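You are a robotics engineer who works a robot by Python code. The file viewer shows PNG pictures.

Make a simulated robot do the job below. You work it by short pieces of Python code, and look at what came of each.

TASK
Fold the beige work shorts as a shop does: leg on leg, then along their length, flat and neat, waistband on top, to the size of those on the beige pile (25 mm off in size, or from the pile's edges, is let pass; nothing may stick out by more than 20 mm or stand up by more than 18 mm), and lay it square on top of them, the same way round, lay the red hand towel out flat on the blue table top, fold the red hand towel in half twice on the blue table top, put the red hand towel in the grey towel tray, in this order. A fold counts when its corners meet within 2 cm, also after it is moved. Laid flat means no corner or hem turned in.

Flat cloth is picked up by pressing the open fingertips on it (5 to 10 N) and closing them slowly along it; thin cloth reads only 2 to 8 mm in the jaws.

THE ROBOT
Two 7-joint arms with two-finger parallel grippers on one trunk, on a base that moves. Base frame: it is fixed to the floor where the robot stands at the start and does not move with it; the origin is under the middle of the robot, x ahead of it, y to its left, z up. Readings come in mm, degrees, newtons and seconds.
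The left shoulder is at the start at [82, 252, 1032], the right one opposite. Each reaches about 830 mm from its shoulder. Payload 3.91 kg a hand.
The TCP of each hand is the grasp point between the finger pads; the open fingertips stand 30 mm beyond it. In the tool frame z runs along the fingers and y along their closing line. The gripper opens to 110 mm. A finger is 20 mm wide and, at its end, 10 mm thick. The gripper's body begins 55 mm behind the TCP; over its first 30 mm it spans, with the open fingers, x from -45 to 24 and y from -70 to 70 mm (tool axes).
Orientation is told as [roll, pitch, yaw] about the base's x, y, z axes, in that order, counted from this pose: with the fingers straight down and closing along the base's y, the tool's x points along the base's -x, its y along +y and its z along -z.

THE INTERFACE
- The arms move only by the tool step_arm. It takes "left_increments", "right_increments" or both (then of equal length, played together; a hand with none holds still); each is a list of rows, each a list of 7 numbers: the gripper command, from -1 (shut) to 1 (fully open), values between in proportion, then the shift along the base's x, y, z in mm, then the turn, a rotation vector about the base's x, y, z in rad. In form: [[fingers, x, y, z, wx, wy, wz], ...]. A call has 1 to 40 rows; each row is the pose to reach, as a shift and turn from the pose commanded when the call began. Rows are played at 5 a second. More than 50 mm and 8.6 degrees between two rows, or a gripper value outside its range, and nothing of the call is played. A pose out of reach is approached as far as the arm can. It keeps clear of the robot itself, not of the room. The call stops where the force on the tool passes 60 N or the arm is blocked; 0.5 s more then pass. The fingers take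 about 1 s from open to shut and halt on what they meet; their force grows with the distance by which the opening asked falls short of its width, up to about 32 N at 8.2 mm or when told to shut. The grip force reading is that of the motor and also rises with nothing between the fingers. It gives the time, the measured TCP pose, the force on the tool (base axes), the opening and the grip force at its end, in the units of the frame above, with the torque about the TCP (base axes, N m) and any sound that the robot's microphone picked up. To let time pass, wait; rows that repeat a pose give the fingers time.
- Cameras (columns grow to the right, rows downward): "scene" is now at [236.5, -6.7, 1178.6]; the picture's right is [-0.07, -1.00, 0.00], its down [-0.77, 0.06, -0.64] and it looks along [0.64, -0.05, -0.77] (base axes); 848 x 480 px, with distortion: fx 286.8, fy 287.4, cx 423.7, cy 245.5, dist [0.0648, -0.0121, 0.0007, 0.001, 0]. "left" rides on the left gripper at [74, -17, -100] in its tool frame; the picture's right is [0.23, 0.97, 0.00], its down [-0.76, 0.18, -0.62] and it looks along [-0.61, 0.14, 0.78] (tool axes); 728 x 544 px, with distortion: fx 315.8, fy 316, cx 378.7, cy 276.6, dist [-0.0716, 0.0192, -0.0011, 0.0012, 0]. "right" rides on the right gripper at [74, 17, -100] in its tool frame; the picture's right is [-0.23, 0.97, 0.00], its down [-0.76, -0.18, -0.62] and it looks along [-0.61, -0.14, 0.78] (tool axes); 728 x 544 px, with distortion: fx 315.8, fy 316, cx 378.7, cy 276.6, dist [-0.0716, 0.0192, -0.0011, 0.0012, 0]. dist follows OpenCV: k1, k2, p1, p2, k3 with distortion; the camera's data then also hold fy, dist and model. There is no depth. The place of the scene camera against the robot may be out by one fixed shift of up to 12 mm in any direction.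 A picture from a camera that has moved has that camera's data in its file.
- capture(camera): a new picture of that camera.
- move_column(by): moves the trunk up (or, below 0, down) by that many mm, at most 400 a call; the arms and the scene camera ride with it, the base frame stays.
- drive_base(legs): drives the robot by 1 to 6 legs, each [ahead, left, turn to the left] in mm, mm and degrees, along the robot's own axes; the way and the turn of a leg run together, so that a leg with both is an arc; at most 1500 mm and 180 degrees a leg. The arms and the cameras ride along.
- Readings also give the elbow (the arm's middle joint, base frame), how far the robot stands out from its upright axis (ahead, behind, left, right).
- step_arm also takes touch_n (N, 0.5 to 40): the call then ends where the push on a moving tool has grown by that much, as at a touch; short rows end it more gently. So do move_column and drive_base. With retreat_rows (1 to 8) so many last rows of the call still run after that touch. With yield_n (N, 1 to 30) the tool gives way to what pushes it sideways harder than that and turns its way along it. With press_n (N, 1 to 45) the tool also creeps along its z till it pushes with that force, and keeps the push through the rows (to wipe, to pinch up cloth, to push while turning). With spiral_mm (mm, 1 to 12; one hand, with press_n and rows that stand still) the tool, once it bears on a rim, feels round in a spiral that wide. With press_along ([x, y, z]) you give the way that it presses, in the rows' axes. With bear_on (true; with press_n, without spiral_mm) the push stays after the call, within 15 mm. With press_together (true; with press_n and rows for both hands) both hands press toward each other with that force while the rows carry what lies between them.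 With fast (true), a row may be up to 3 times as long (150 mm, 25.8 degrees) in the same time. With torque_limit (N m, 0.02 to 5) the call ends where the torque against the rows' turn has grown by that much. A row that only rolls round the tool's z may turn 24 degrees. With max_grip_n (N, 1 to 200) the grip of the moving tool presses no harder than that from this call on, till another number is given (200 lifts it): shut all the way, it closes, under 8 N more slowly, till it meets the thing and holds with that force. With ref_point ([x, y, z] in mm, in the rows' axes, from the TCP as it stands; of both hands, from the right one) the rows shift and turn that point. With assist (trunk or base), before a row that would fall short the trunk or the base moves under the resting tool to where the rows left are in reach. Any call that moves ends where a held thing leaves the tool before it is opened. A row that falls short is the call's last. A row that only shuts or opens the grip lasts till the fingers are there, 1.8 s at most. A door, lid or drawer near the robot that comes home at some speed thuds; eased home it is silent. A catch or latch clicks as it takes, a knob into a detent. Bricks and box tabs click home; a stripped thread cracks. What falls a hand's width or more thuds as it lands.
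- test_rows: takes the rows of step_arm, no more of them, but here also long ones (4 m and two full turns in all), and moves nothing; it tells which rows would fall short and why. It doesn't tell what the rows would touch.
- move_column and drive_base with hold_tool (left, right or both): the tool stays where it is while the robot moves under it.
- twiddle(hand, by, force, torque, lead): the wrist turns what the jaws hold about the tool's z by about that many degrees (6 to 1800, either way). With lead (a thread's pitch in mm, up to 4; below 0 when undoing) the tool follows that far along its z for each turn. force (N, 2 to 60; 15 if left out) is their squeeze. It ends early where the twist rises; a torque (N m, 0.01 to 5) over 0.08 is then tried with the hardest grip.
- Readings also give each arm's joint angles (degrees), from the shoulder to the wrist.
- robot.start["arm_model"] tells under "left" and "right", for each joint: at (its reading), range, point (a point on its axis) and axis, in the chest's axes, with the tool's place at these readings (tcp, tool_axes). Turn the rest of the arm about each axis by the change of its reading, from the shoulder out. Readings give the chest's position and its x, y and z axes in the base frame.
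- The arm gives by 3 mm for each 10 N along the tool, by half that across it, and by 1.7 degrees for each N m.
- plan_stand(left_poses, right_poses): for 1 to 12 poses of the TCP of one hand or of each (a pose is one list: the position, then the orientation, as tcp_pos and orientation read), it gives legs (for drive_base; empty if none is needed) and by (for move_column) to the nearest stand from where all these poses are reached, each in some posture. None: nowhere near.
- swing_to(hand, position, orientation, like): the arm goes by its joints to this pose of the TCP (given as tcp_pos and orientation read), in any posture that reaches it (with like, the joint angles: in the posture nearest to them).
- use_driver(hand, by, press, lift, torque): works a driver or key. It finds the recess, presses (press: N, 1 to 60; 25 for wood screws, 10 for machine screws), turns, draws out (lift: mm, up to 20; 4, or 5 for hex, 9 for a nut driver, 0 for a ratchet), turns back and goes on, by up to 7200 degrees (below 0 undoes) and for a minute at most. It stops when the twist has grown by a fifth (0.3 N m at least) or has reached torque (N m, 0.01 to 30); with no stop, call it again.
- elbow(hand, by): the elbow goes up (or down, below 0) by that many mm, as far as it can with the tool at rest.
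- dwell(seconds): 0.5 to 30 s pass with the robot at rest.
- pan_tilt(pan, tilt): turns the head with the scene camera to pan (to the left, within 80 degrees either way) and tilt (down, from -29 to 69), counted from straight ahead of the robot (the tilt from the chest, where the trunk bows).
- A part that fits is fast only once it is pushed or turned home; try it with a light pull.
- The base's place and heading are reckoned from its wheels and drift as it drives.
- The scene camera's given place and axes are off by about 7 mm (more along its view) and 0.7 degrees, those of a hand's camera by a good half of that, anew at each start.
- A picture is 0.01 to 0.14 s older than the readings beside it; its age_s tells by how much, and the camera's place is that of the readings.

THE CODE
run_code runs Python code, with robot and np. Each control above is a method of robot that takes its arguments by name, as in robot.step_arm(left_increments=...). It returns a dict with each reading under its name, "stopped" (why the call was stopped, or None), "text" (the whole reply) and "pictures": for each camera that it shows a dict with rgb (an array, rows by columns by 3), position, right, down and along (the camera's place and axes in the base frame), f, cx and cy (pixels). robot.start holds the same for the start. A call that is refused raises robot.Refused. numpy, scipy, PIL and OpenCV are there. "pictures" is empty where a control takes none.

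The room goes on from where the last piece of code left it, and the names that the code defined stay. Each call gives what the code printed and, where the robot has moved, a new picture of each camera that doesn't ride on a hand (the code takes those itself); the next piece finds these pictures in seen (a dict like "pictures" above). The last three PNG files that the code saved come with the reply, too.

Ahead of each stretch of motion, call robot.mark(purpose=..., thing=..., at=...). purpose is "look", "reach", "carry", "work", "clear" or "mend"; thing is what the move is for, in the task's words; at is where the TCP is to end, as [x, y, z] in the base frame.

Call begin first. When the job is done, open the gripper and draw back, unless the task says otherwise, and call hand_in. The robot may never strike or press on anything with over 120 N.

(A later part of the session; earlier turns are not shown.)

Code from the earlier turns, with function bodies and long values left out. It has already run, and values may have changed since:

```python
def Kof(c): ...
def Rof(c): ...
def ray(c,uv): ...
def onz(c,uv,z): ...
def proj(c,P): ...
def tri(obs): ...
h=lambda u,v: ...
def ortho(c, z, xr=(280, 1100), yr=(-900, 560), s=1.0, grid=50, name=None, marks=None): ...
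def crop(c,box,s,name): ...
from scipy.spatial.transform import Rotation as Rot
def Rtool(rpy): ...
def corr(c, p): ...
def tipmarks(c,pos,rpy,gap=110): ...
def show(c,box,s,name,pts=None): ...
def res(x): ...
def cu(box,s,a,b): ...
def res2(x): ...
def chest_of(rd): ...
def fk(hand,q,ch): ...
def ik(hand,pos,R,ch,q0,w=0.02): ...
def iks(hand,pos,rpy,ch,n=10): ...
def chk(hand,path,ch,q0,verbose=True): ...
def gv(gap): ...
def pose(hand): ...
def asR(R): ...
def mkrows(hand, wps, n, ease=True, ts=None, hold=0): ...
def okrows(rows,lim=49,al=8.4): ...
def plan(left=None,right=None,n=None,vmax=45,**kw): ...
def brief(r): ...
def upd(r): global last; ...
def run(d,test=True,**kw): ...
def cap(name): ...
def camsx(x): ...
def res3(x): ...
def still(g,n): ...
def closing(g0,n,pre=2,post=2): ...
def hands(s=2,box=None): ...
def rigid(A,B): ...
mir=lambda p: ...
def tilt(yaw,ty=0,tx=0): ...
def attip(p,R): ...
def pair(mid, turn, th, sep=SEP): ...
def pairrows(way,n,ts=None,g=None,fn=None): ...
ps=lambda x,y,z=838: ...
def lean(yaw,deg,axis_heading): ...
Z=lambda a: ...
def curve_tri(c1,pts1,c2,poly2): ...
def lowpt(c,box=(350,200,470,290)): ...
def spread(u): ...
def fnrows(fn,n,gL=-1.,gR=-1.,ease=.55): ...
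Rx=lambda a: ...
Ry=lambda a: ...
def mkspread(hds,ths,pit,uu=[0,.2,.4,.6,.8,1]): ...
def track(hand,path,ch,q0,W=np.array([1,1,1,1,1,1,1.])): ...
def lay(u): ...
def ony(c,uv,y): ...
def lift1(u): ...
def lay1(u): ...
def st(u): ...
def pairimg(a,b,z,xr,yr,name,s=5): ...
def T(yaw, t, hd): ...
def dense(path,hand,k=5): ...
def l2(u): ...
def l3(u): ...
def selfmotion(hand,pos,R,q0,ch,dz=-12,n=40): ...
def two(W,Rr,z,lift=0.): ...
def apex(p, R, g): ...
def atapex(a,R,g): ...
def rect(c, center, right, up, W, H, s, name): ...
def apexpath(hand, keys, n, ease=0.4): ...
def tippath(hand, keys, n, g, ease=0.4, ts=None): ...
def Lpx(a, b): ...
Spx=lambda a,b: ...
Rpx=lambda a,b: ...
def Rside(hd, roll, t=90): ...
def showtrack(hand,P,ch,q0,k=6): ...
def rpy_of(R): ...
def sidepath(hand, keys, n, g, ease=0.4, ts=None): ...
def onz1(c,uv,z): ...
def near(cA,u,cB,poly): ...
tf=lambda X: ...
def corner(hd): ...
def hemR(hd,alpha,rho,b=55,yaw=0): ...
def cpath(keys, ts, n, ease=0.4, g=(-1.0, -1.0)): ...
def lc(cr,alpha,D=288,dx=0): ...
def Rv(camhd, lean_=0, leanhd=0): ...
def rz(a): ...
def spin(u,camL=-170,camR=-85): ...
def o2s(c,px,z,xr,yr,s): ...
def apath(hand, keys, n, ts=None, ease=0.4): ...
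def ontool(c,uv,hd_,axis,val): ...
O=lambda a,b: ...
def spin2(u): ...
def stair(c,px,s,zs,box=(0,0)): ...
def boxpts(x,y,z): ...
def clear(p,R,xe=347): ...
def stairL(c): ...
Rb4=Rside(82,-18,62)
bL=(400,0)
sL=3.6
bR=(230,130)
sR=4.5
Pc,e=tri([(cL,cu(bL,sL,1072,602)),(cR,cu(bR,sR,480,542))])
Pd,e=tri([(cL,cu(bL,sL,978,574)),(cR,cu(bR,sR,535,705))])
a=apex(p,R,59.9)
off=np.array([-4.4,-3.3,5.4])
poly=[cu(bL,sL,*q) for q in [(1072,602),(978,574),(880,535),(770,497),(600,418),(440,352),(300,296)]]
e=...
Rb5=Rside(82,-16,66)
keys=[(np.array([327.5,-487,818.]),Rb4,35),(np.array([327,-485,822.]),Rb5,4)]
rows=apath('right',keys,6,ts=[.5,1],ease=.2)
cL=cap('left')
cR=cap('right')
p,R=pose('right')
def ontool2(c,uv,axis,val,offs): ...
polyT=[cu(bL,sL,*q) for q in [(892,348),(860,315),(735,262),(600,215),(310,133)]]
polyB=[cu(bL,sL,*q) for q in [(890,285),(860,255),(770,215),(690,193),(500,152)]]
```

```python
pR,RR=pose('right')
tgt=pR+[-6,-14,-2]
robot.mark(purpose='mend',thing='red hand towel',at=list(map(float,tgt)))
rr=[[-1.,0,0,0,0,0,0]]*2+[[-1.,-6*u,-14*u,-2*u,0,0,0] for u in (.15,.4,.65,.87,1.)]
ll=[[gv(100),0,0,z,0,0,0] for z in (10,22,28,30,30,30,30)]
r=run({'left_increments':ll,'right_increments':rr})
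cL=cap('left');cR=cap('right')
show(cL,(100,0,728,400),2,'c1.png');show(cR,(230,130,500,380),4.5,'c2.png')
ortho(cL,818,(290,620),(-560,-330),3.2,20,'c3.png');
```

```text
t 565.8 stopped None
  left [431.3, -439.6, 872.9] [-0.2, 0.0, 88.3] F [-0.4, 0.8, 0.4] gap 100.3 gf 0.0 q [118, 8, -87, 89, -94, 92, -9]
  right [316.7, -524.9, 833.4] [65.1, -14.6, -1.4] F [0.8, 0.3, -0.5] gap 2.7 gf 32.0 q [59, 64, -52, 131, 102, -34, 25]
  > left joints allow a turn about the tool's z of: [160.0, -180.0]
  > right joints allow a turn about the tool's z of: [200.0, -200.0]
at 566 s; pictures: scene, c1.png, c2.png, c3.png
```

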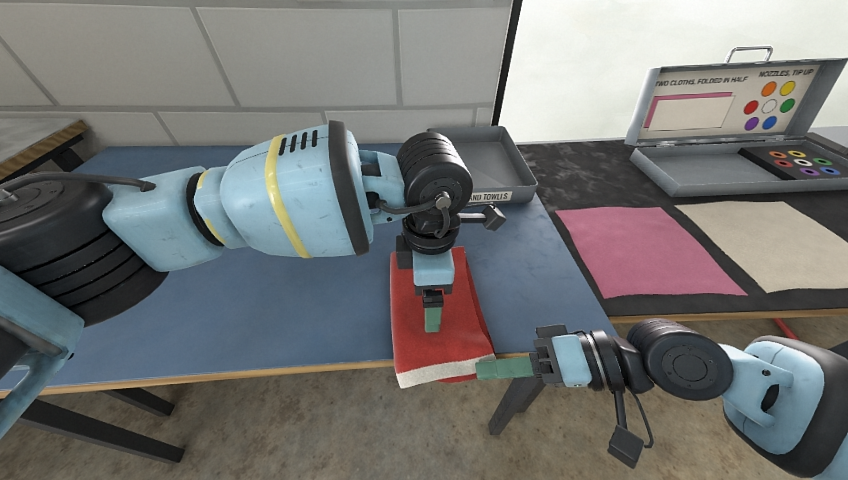

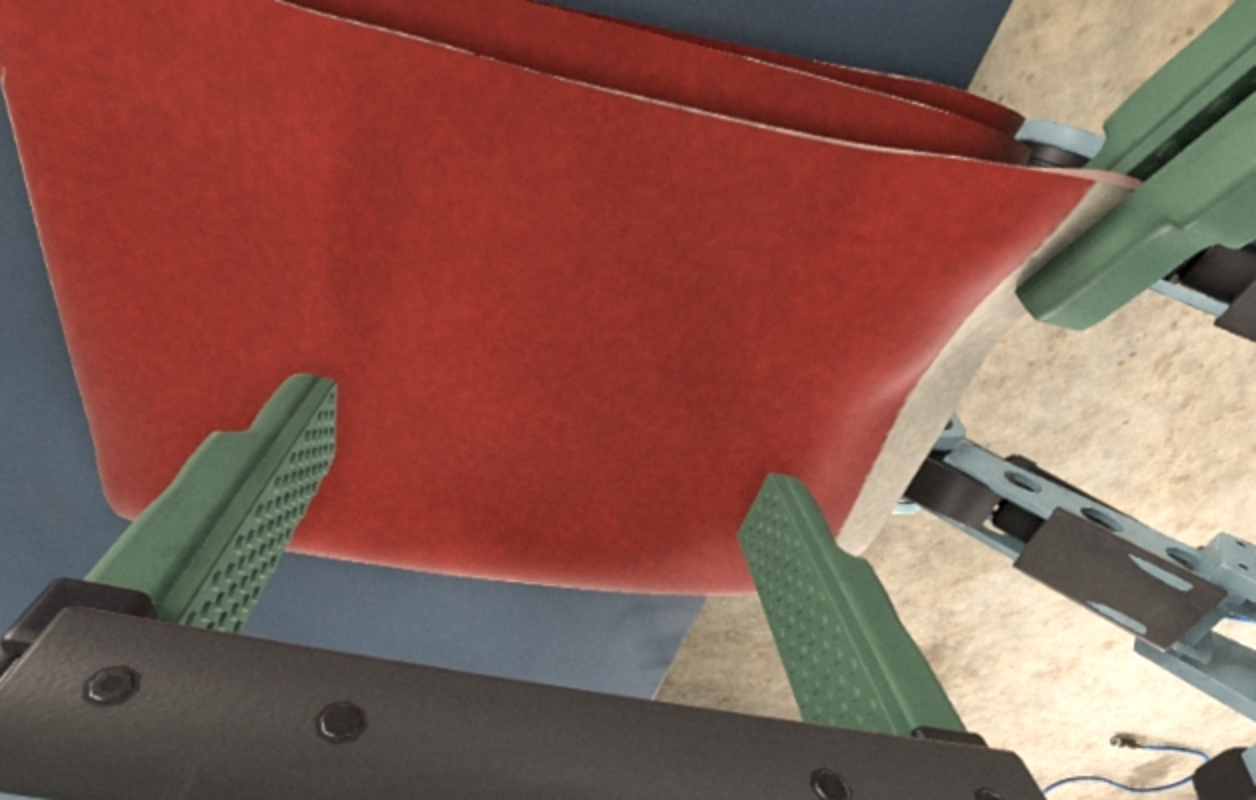

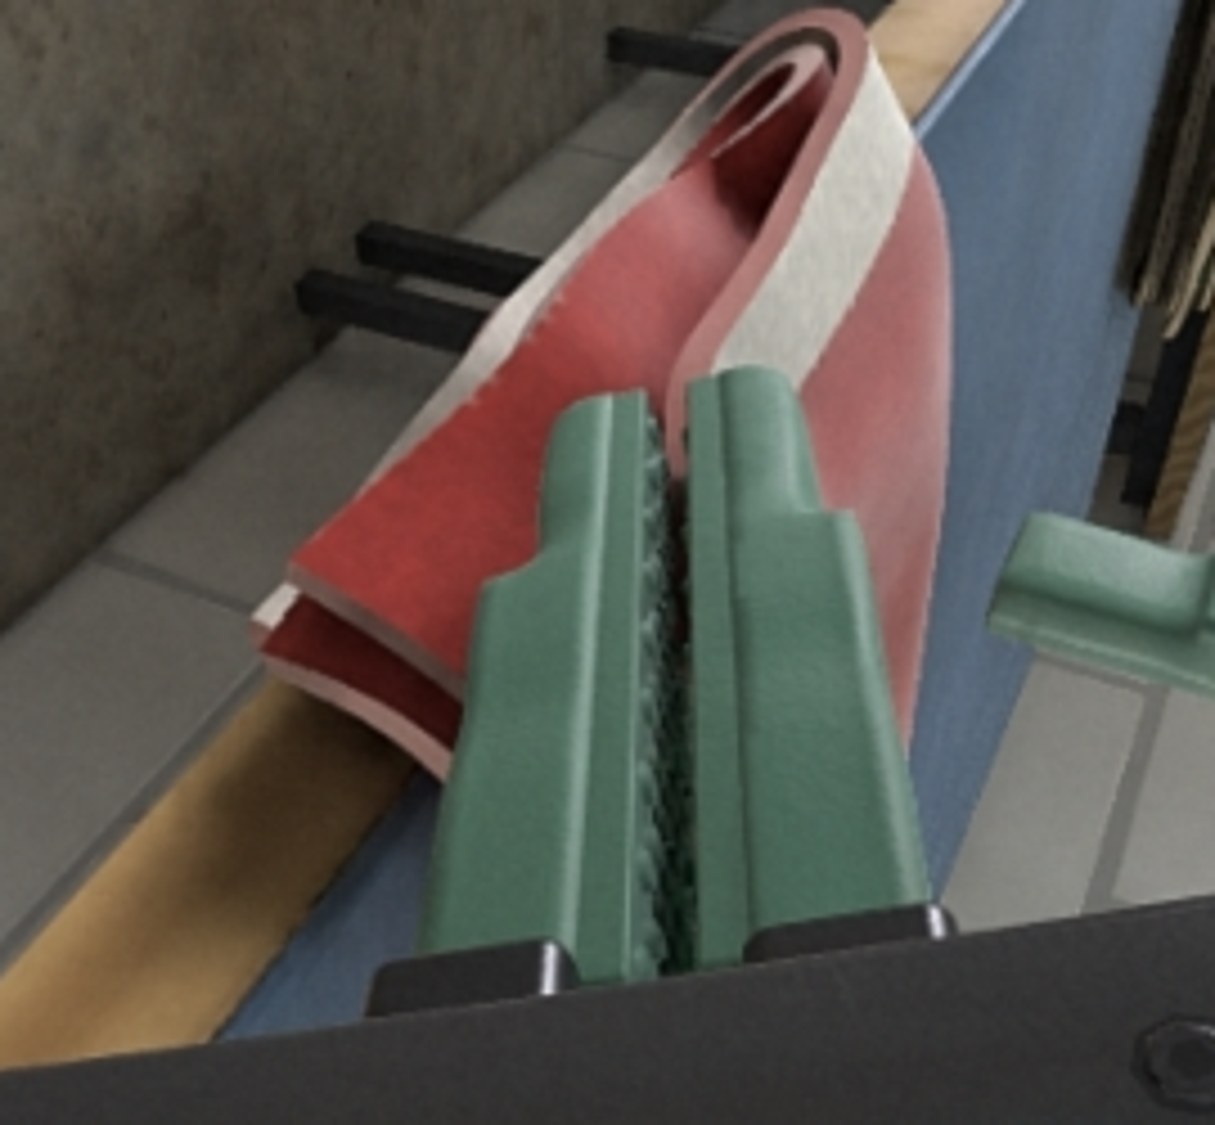

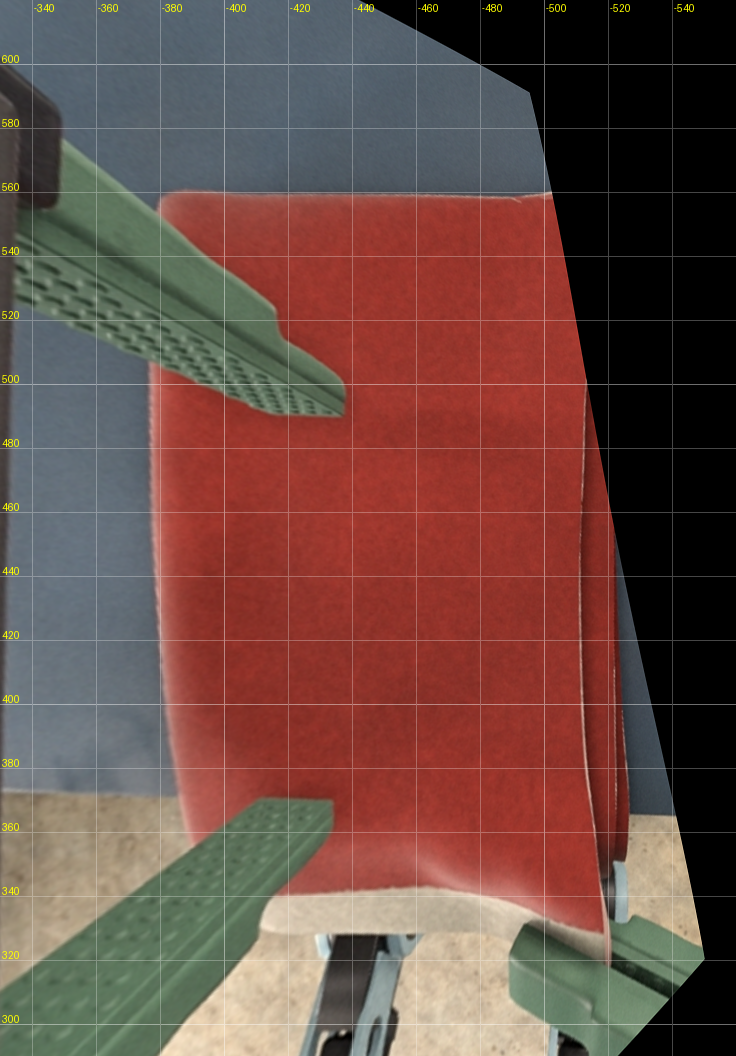

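```python
pR,RR=pose('right')
a0=apex(pR,RR,2.7);print(a0)
Rb6=Rside(84,-22,72)
a1=a0+[-1,-6.5,-3]
pp=atapex(a1,Rb6,2.7);print(pp,clear(pp,Rb6))
rows=apath('right',[(a1,Rb6,2.7)],4)
for x in rows: x[0]=-1.
robot.mark(purpose='mend',thing='red hand towel',at=list(map(float,pp)))
r=run({'right_increments':rows})
cL=cap('left');cR=cap('right')
show(cL,(440,0,728,200),4,'c1.png');show(cR,(230,130,500,380),4.5,'c2.png')
ortho(cL,818,(290,620),(-560,-330),3.2,20,'c3.png');
```

```text
[ 320.8 -498.4  820. ]
[ 316.4 -532.8  827.5] 0.0
t 566.9 stopped None
  left [431.2, -439.6, 872.9] [-0.2, 0.0, 88.3] F [-0.4, 0.7, 0.6] gap 100.3 gf 0.0 q [118, 8, -87, 89, -94, 92, -9]
  right [315.7, -532.8, 828.1] [70.6, -20.9, 0.9] F [0.5, 1.3, 0.9] gap 2.7 gf 31.7 q [53, 63, -48, 127, 117, -34, 0]
  > right joints allow a turn about the tool's z of: [210.0, -180.0]
at 567 s; pictures: scene, c1.png, c2.png, c3.png
```

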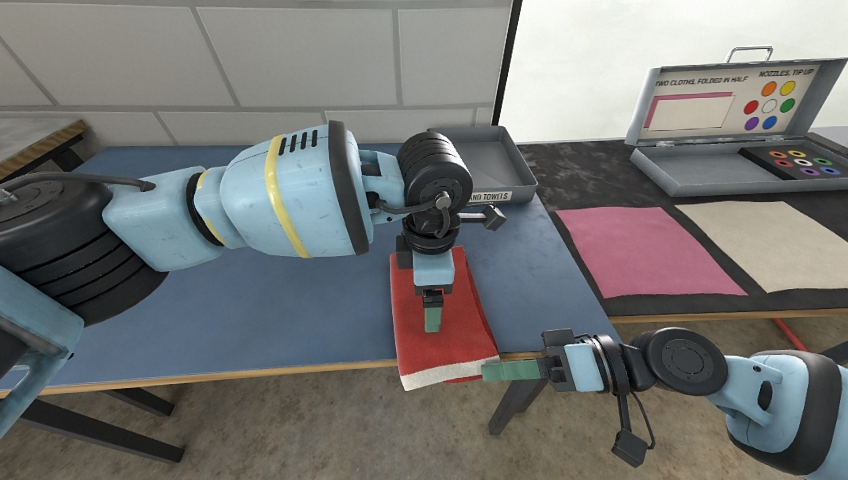

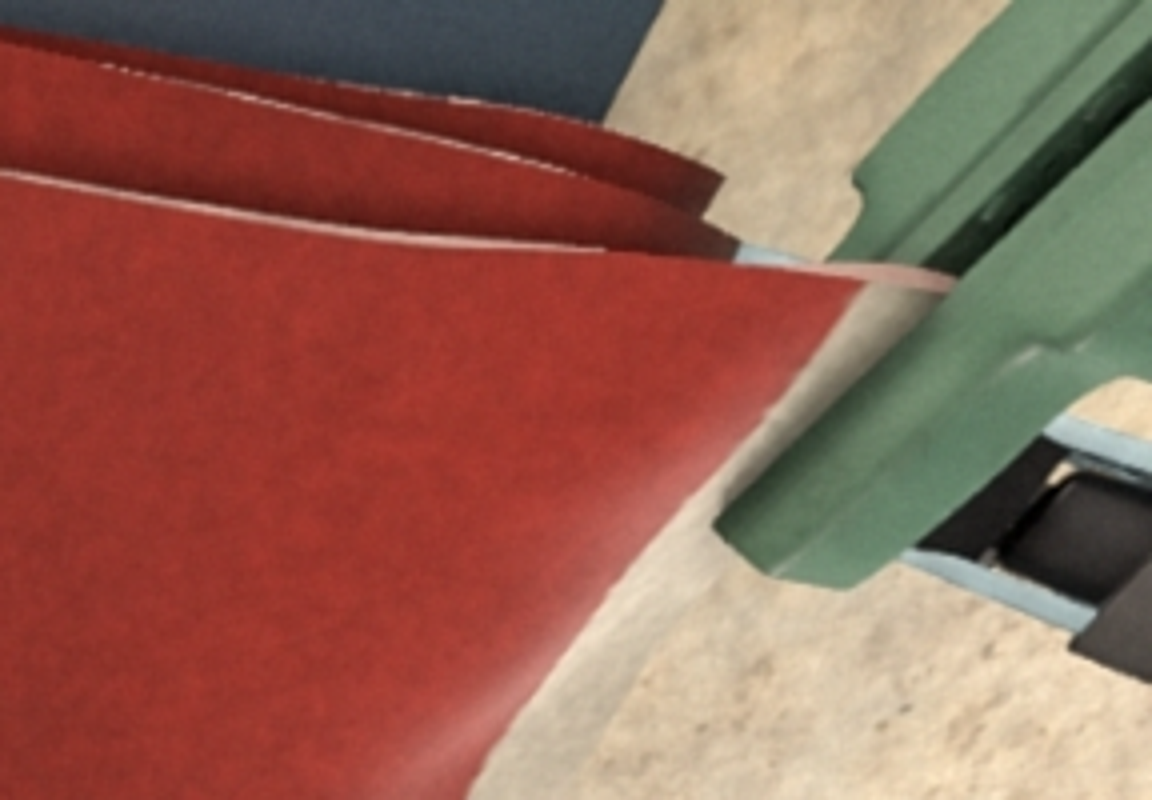

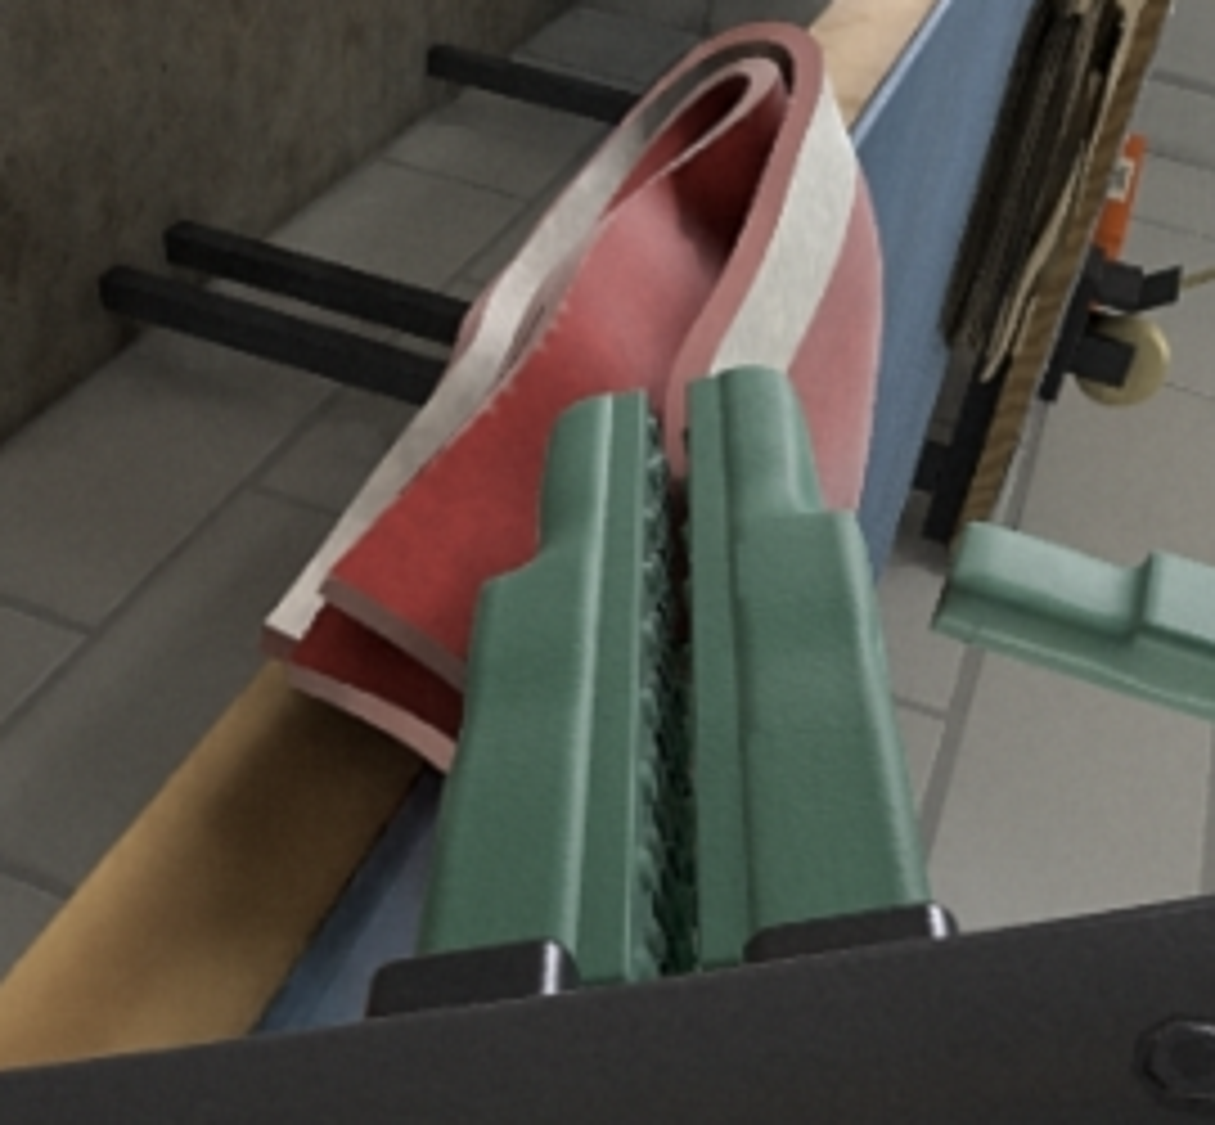

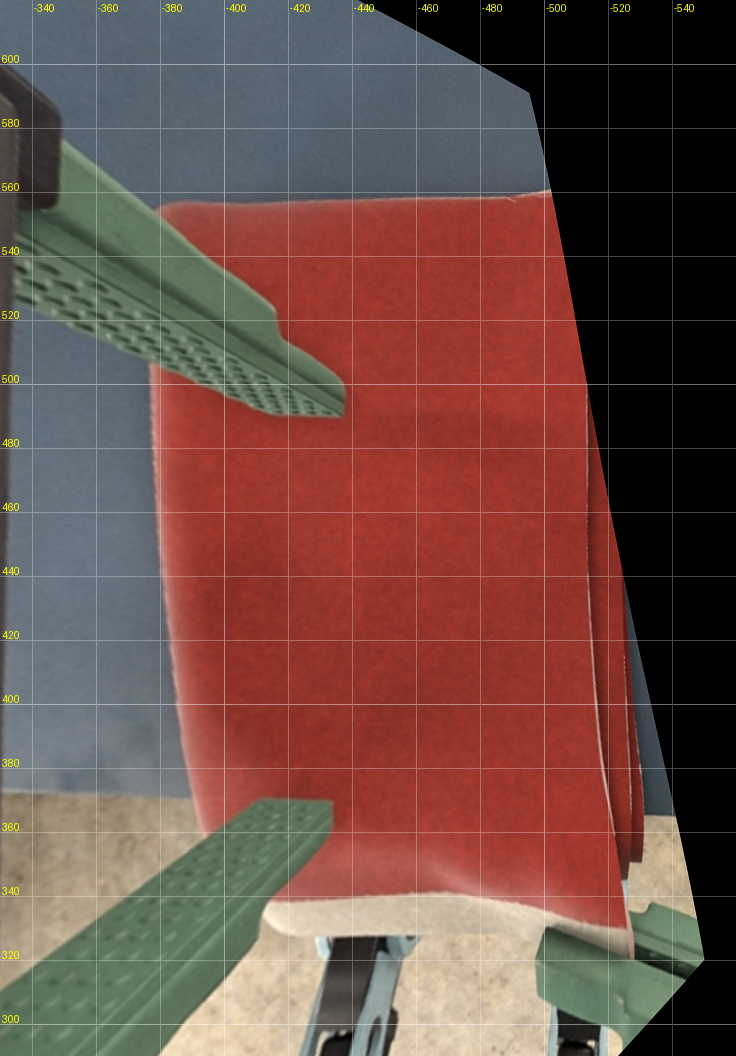

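```python
pR,RR=pose('right')
a0=apex(pR,RR,2.7);print(a0)
Rb7=Rside(82,-22,64)
keys=[(a0+[-.5,-2,0],Rside(83,-22,69),24),(a0+[-6,-30,3],Rb7,40),(a0+[-16,-52,12],Rb7,50)]
rows=apath('right',keys,8,ts=[.35,.72,1],ease=.2)
for x in rows: print(clear(pR+np.array(x[1:4]),Rot.from_rotvec(x[4:]).as_matrix()@RR),end=' ')
robot.mark(purpose='mend',thing='red hand towel',at=list(map(float,pR+np.array(rows[-1][1:4]))))
r=run({'right_increments':rows})
cL=cap('left');cR=cap('right')
show(cL,(440,0,728,200),4,'c1.png');show(cR,(230,130,500,380),4.5,'c2.png')
ortho(cL,818,(290,620),(-560,-330),3.2,20,'c3.png');
```

```text
[ 319.3 -504.9  817.6]
0.0 0.0 1.8 8.2 15.4 22.2 29.3 36.9 t 568.9 stopped None
  left [431.2, -439.6, 872.9] [-0.2, 0.0, 88.3] F [-0.5, 0.6, 0.5] gap 100.3 gf 0.0 q [118, 8, -87, 89, -94, 92, -9]
  right [291.3, -572.6, 863.2] [62.4, -19.7, 1.9] F [1.1, 0.1, -0.4] gap 49.7 gf 0.0 q [55, 77, -46, 136, 116, -33, 9]
  > right joints allow a turn about the tool's z of: [170.0, -190.0]
at 569 s; pictures: scene, c1.png, c2.png, c3.png
```

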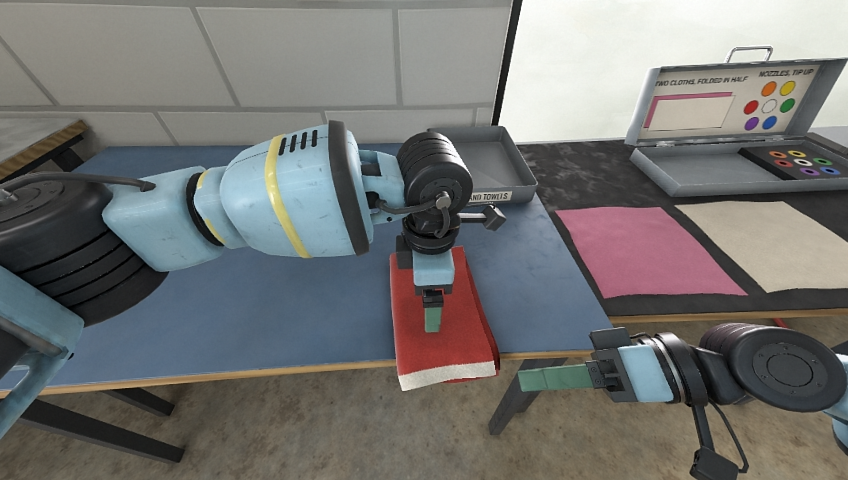

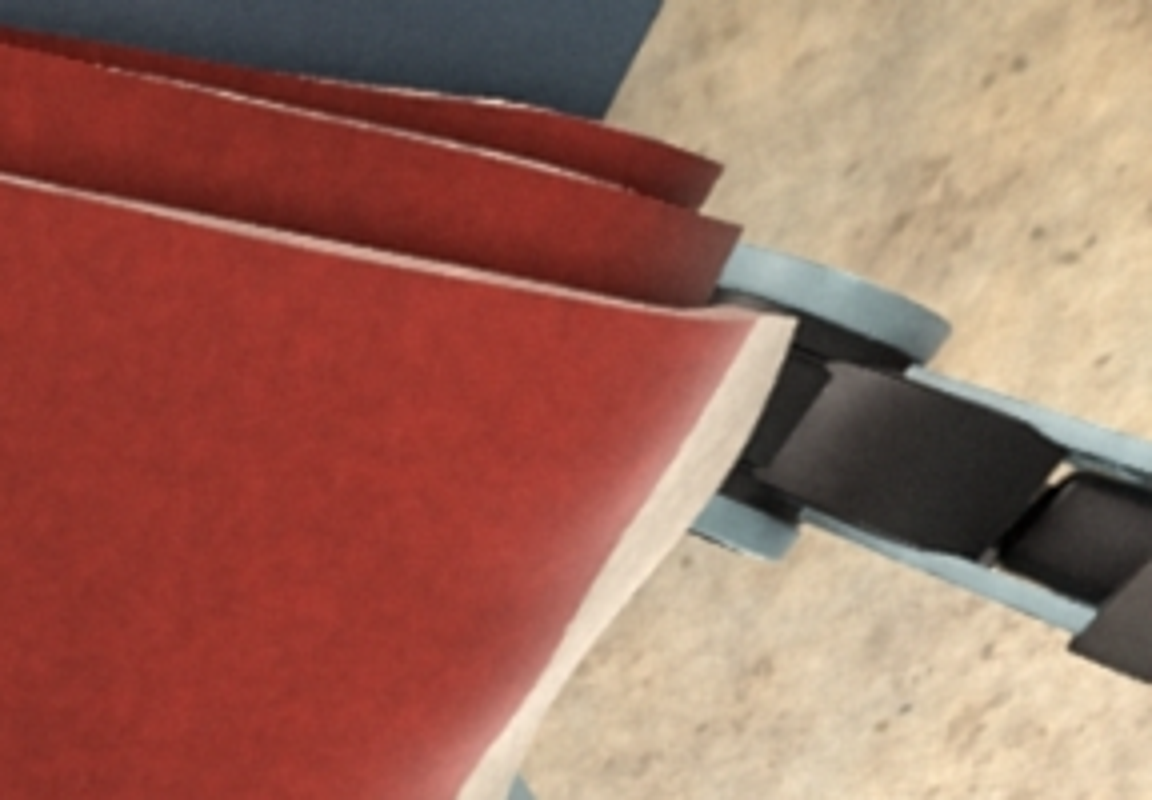

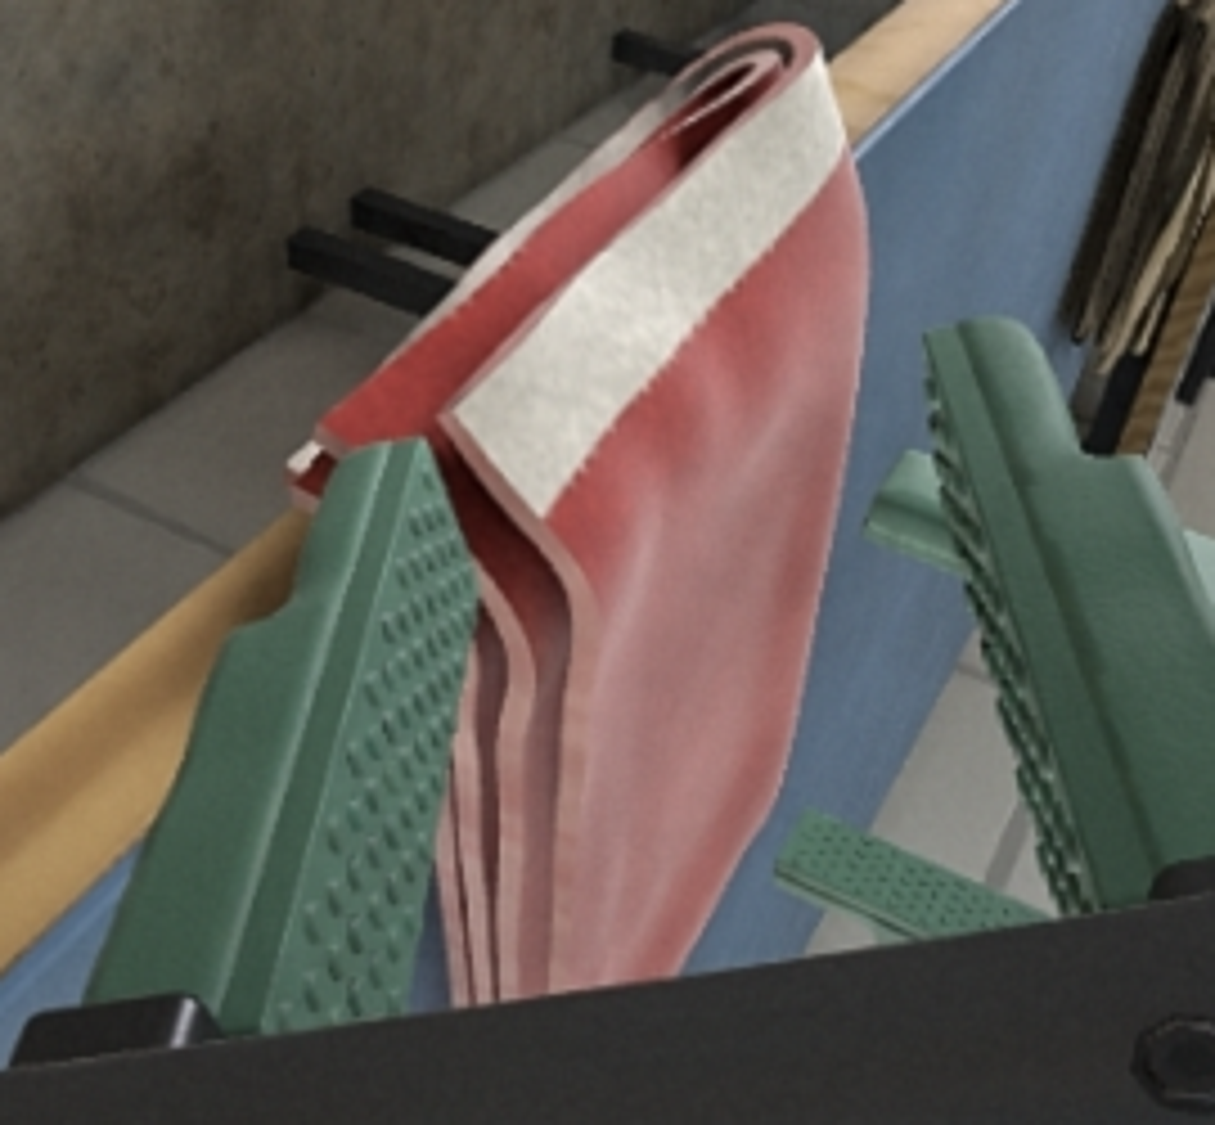

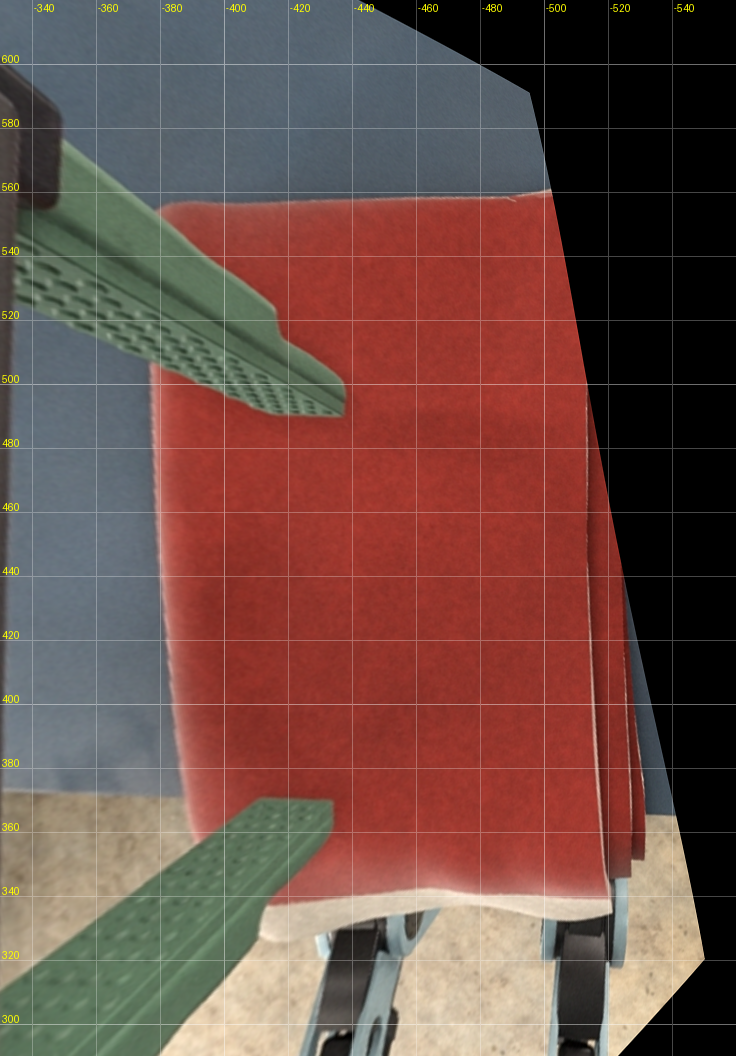

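```python
bL=(440,0);sL=4
for nm,a,b in [('tw',(797,318),(447,413)),('twband',(758,314),(542,518)),('tr',(741,228),(316,432)),('br',(723,166),(296,478))]:
    print(nm,tri([(cL,cu(bL,sL,*a)),(cR,cu(bR,sR,*b))]))
show(cR,(280,200,370,360),8,'c2.png')
```

```text
tw (array([ 323.2, -521.4,  803.4]), [1.2, 1.2])
twband (array([ 337.3, -519.6,  817.3]), [1.7, 1.7])
tr (array([ 326.6, -529.8,  788.2]), [0.2, 0.2])
br (array([ 332.1, -534.5,  787.5]), [0.6, 0.6])
at 569 s; pictures: c2.png
```

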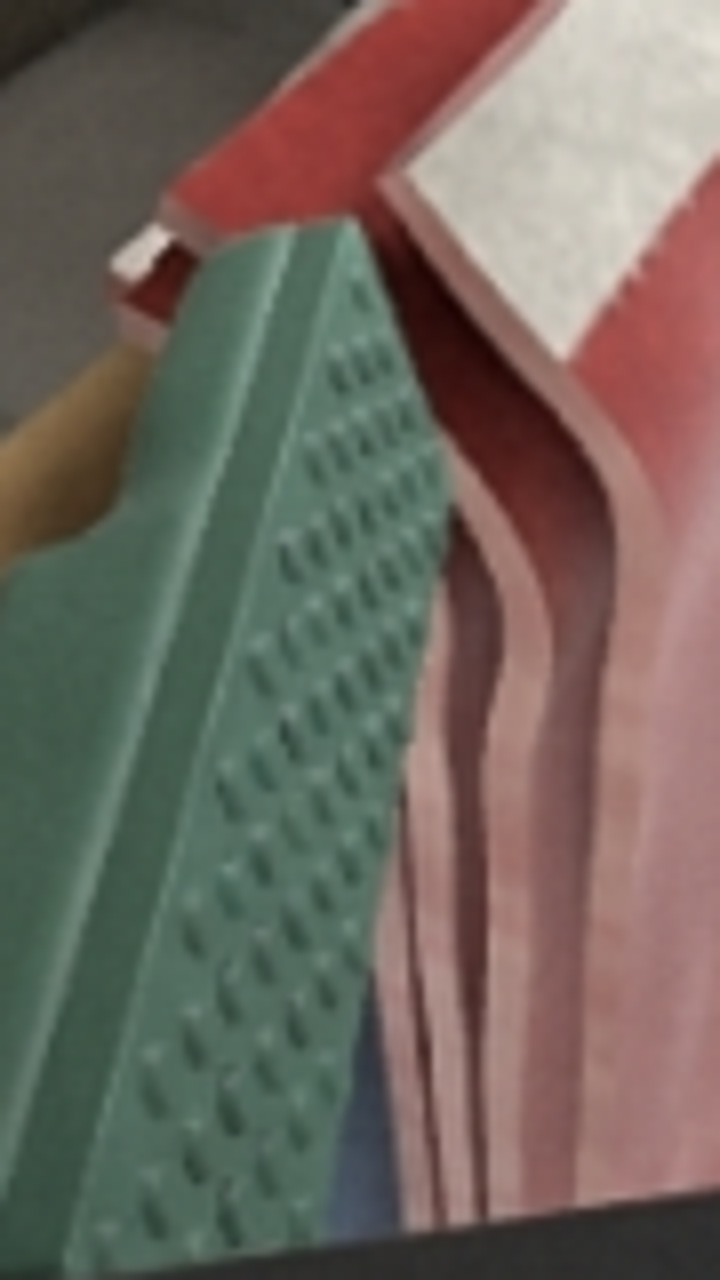

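```python
robot.mark(purpose='work',thing='red hand towel',at=[490,-448,844])
pL,RL=pose('left')
d=plan(left=[(np.array([436,-448,846.5]),RL,gv(100))],n=3)
r=run(d)
rows=still(gv(100),3)+[[gv(100),56*u,0,0,0,0,0] for u in (.08,.25,.45,.65,.83,.95,1.)]
r=run({'left_increments':rows},press_n=4.5)
cL=cap('left');cR=cap('right')
show(cL,(440,0,728,200),4,'c1.png');show(cR,(230,130,500,380),4.5,'c2.png')
ortho(cL,818,(320,650),(-560,-330),3.2,20,'c3.png');
```

```text
t 569.8 stopped None
  left [436.4, -448.1, 847.0] [-0.2, -0.1, 88.3] F [-0.9, 1.2, 1.3] gap 100.3 gf 0.4 q [116, 6, -89, 86, -96, 90, -10]
  right [291.7, -572.4, 863.0] [62.5, -19.7, 1.9] F [1.2, 0.1, -0.6] gap 49.7 gf 0.0 q [55, 77, -46, 136, 116, -33, 9]
  > left joints allow a turn about the tool's z of: [160.0, -180.0]
t 572.4 stopped None
  left [492.7, -448.3, 843.5] [-0.2, -0.1, 88.3] F [-2.3, 0.8, 4.2] gap 100.1 gf 0.1 q [116, 2, -89, 71, -96, 89, -22]
  right [291.4, -572.4, 863.2] [62.5, -19.7, 1.9] F [1.1, 0.1, -0.7] gap 49.7 gf 0.1 q [55, 77, -46, 136, 116, -33, 9]
  > left joints allow a turn about the tool's z of: [150.0, -190.0]
at 572 s; pictures: scene, c1.png, c2.png, c3.png
```

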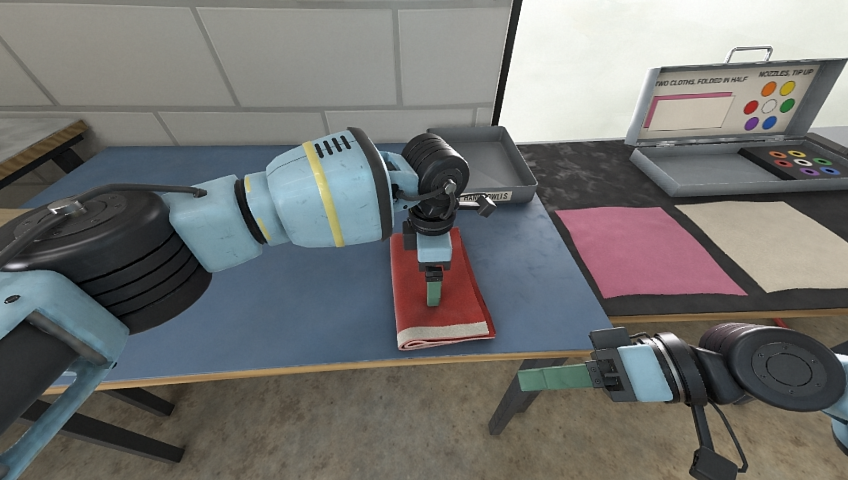

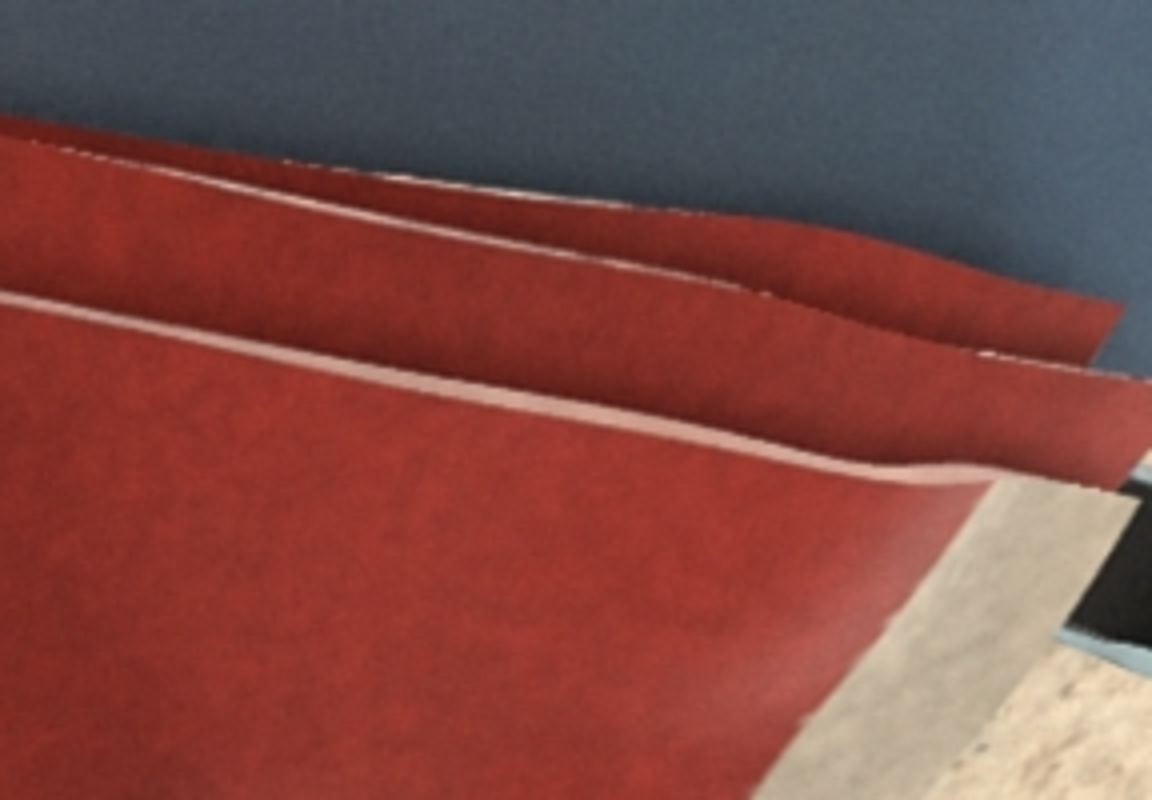

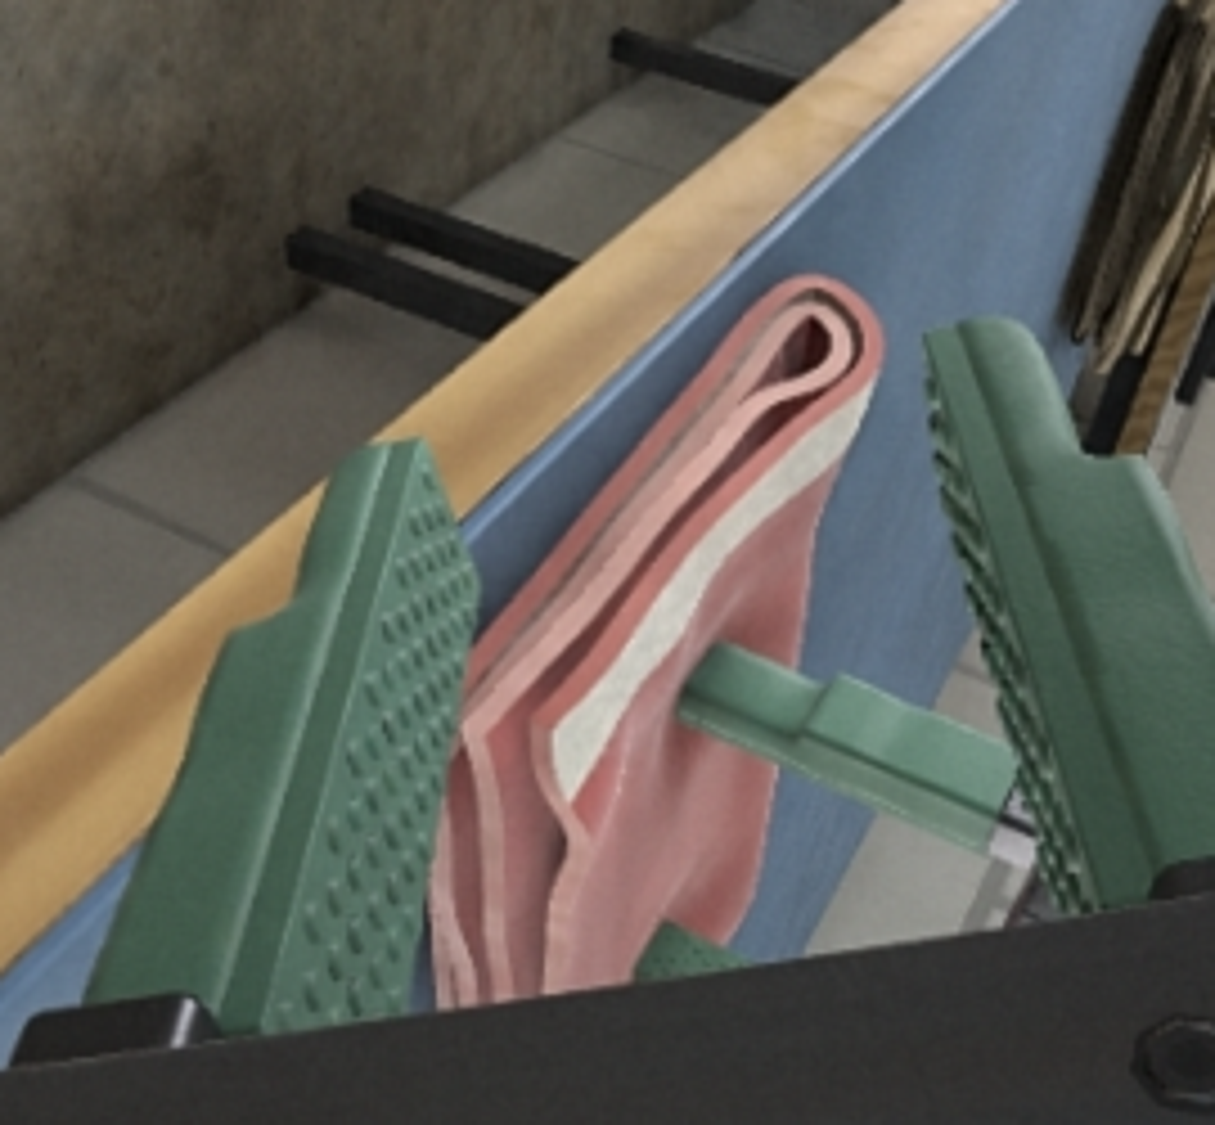

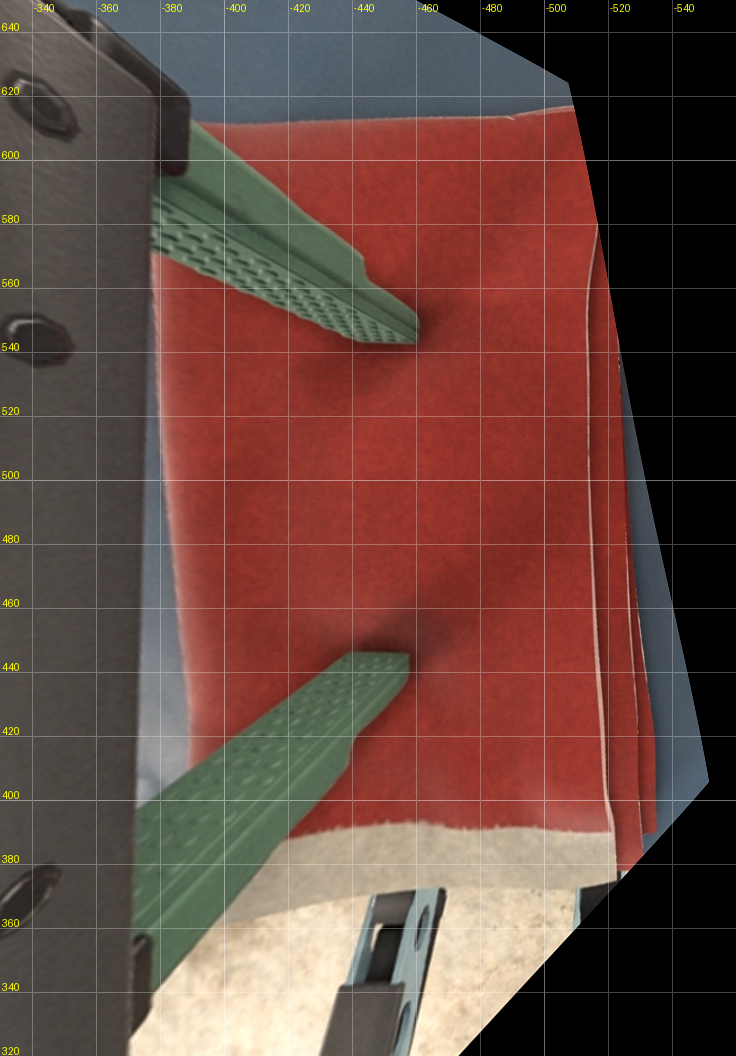

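```python
robot.mark(purpose='clear',thing='red hand towel',at=[462,-452,895])
pL,RL=pose('left')
d=plan(left=[(pL+[-4,0,25],RL,gv(100)),(np.array([462,-452,895.]),RL,gv(100))],n=5)
r=run(d)
cL=cap('left');cR=cap('right');cS=cap('scene')
show(cL,(440,0,680,160),5,'c1.png');show(cR,(290,170,450,370),6,'c2.png');show(cS,(380,290,520,370),8,'c3.png')
```

```text
t 573.8 stopped None
  left [461.9, -451.7, 894.1] [-0.3, -0.1, 88.3] F [-0.4, 0.5, 0.6] gap 100.3 gf 0.0 q [120, 4, -86, 80, -92, 94, -15]
  right [291.7, -572.4, 863.0] [62.5, -19.7, 1.9] F [1.2, 0.3, -0.7] gap 49.7 gf 0.1 q [55, 77, -46, 136, 116, -33, 9]
  > left joints allow a turn about the tool's z of: [150.0, -190.0]
at 574 s; pictures: scene, c1.png, c2.png, c3.png
```

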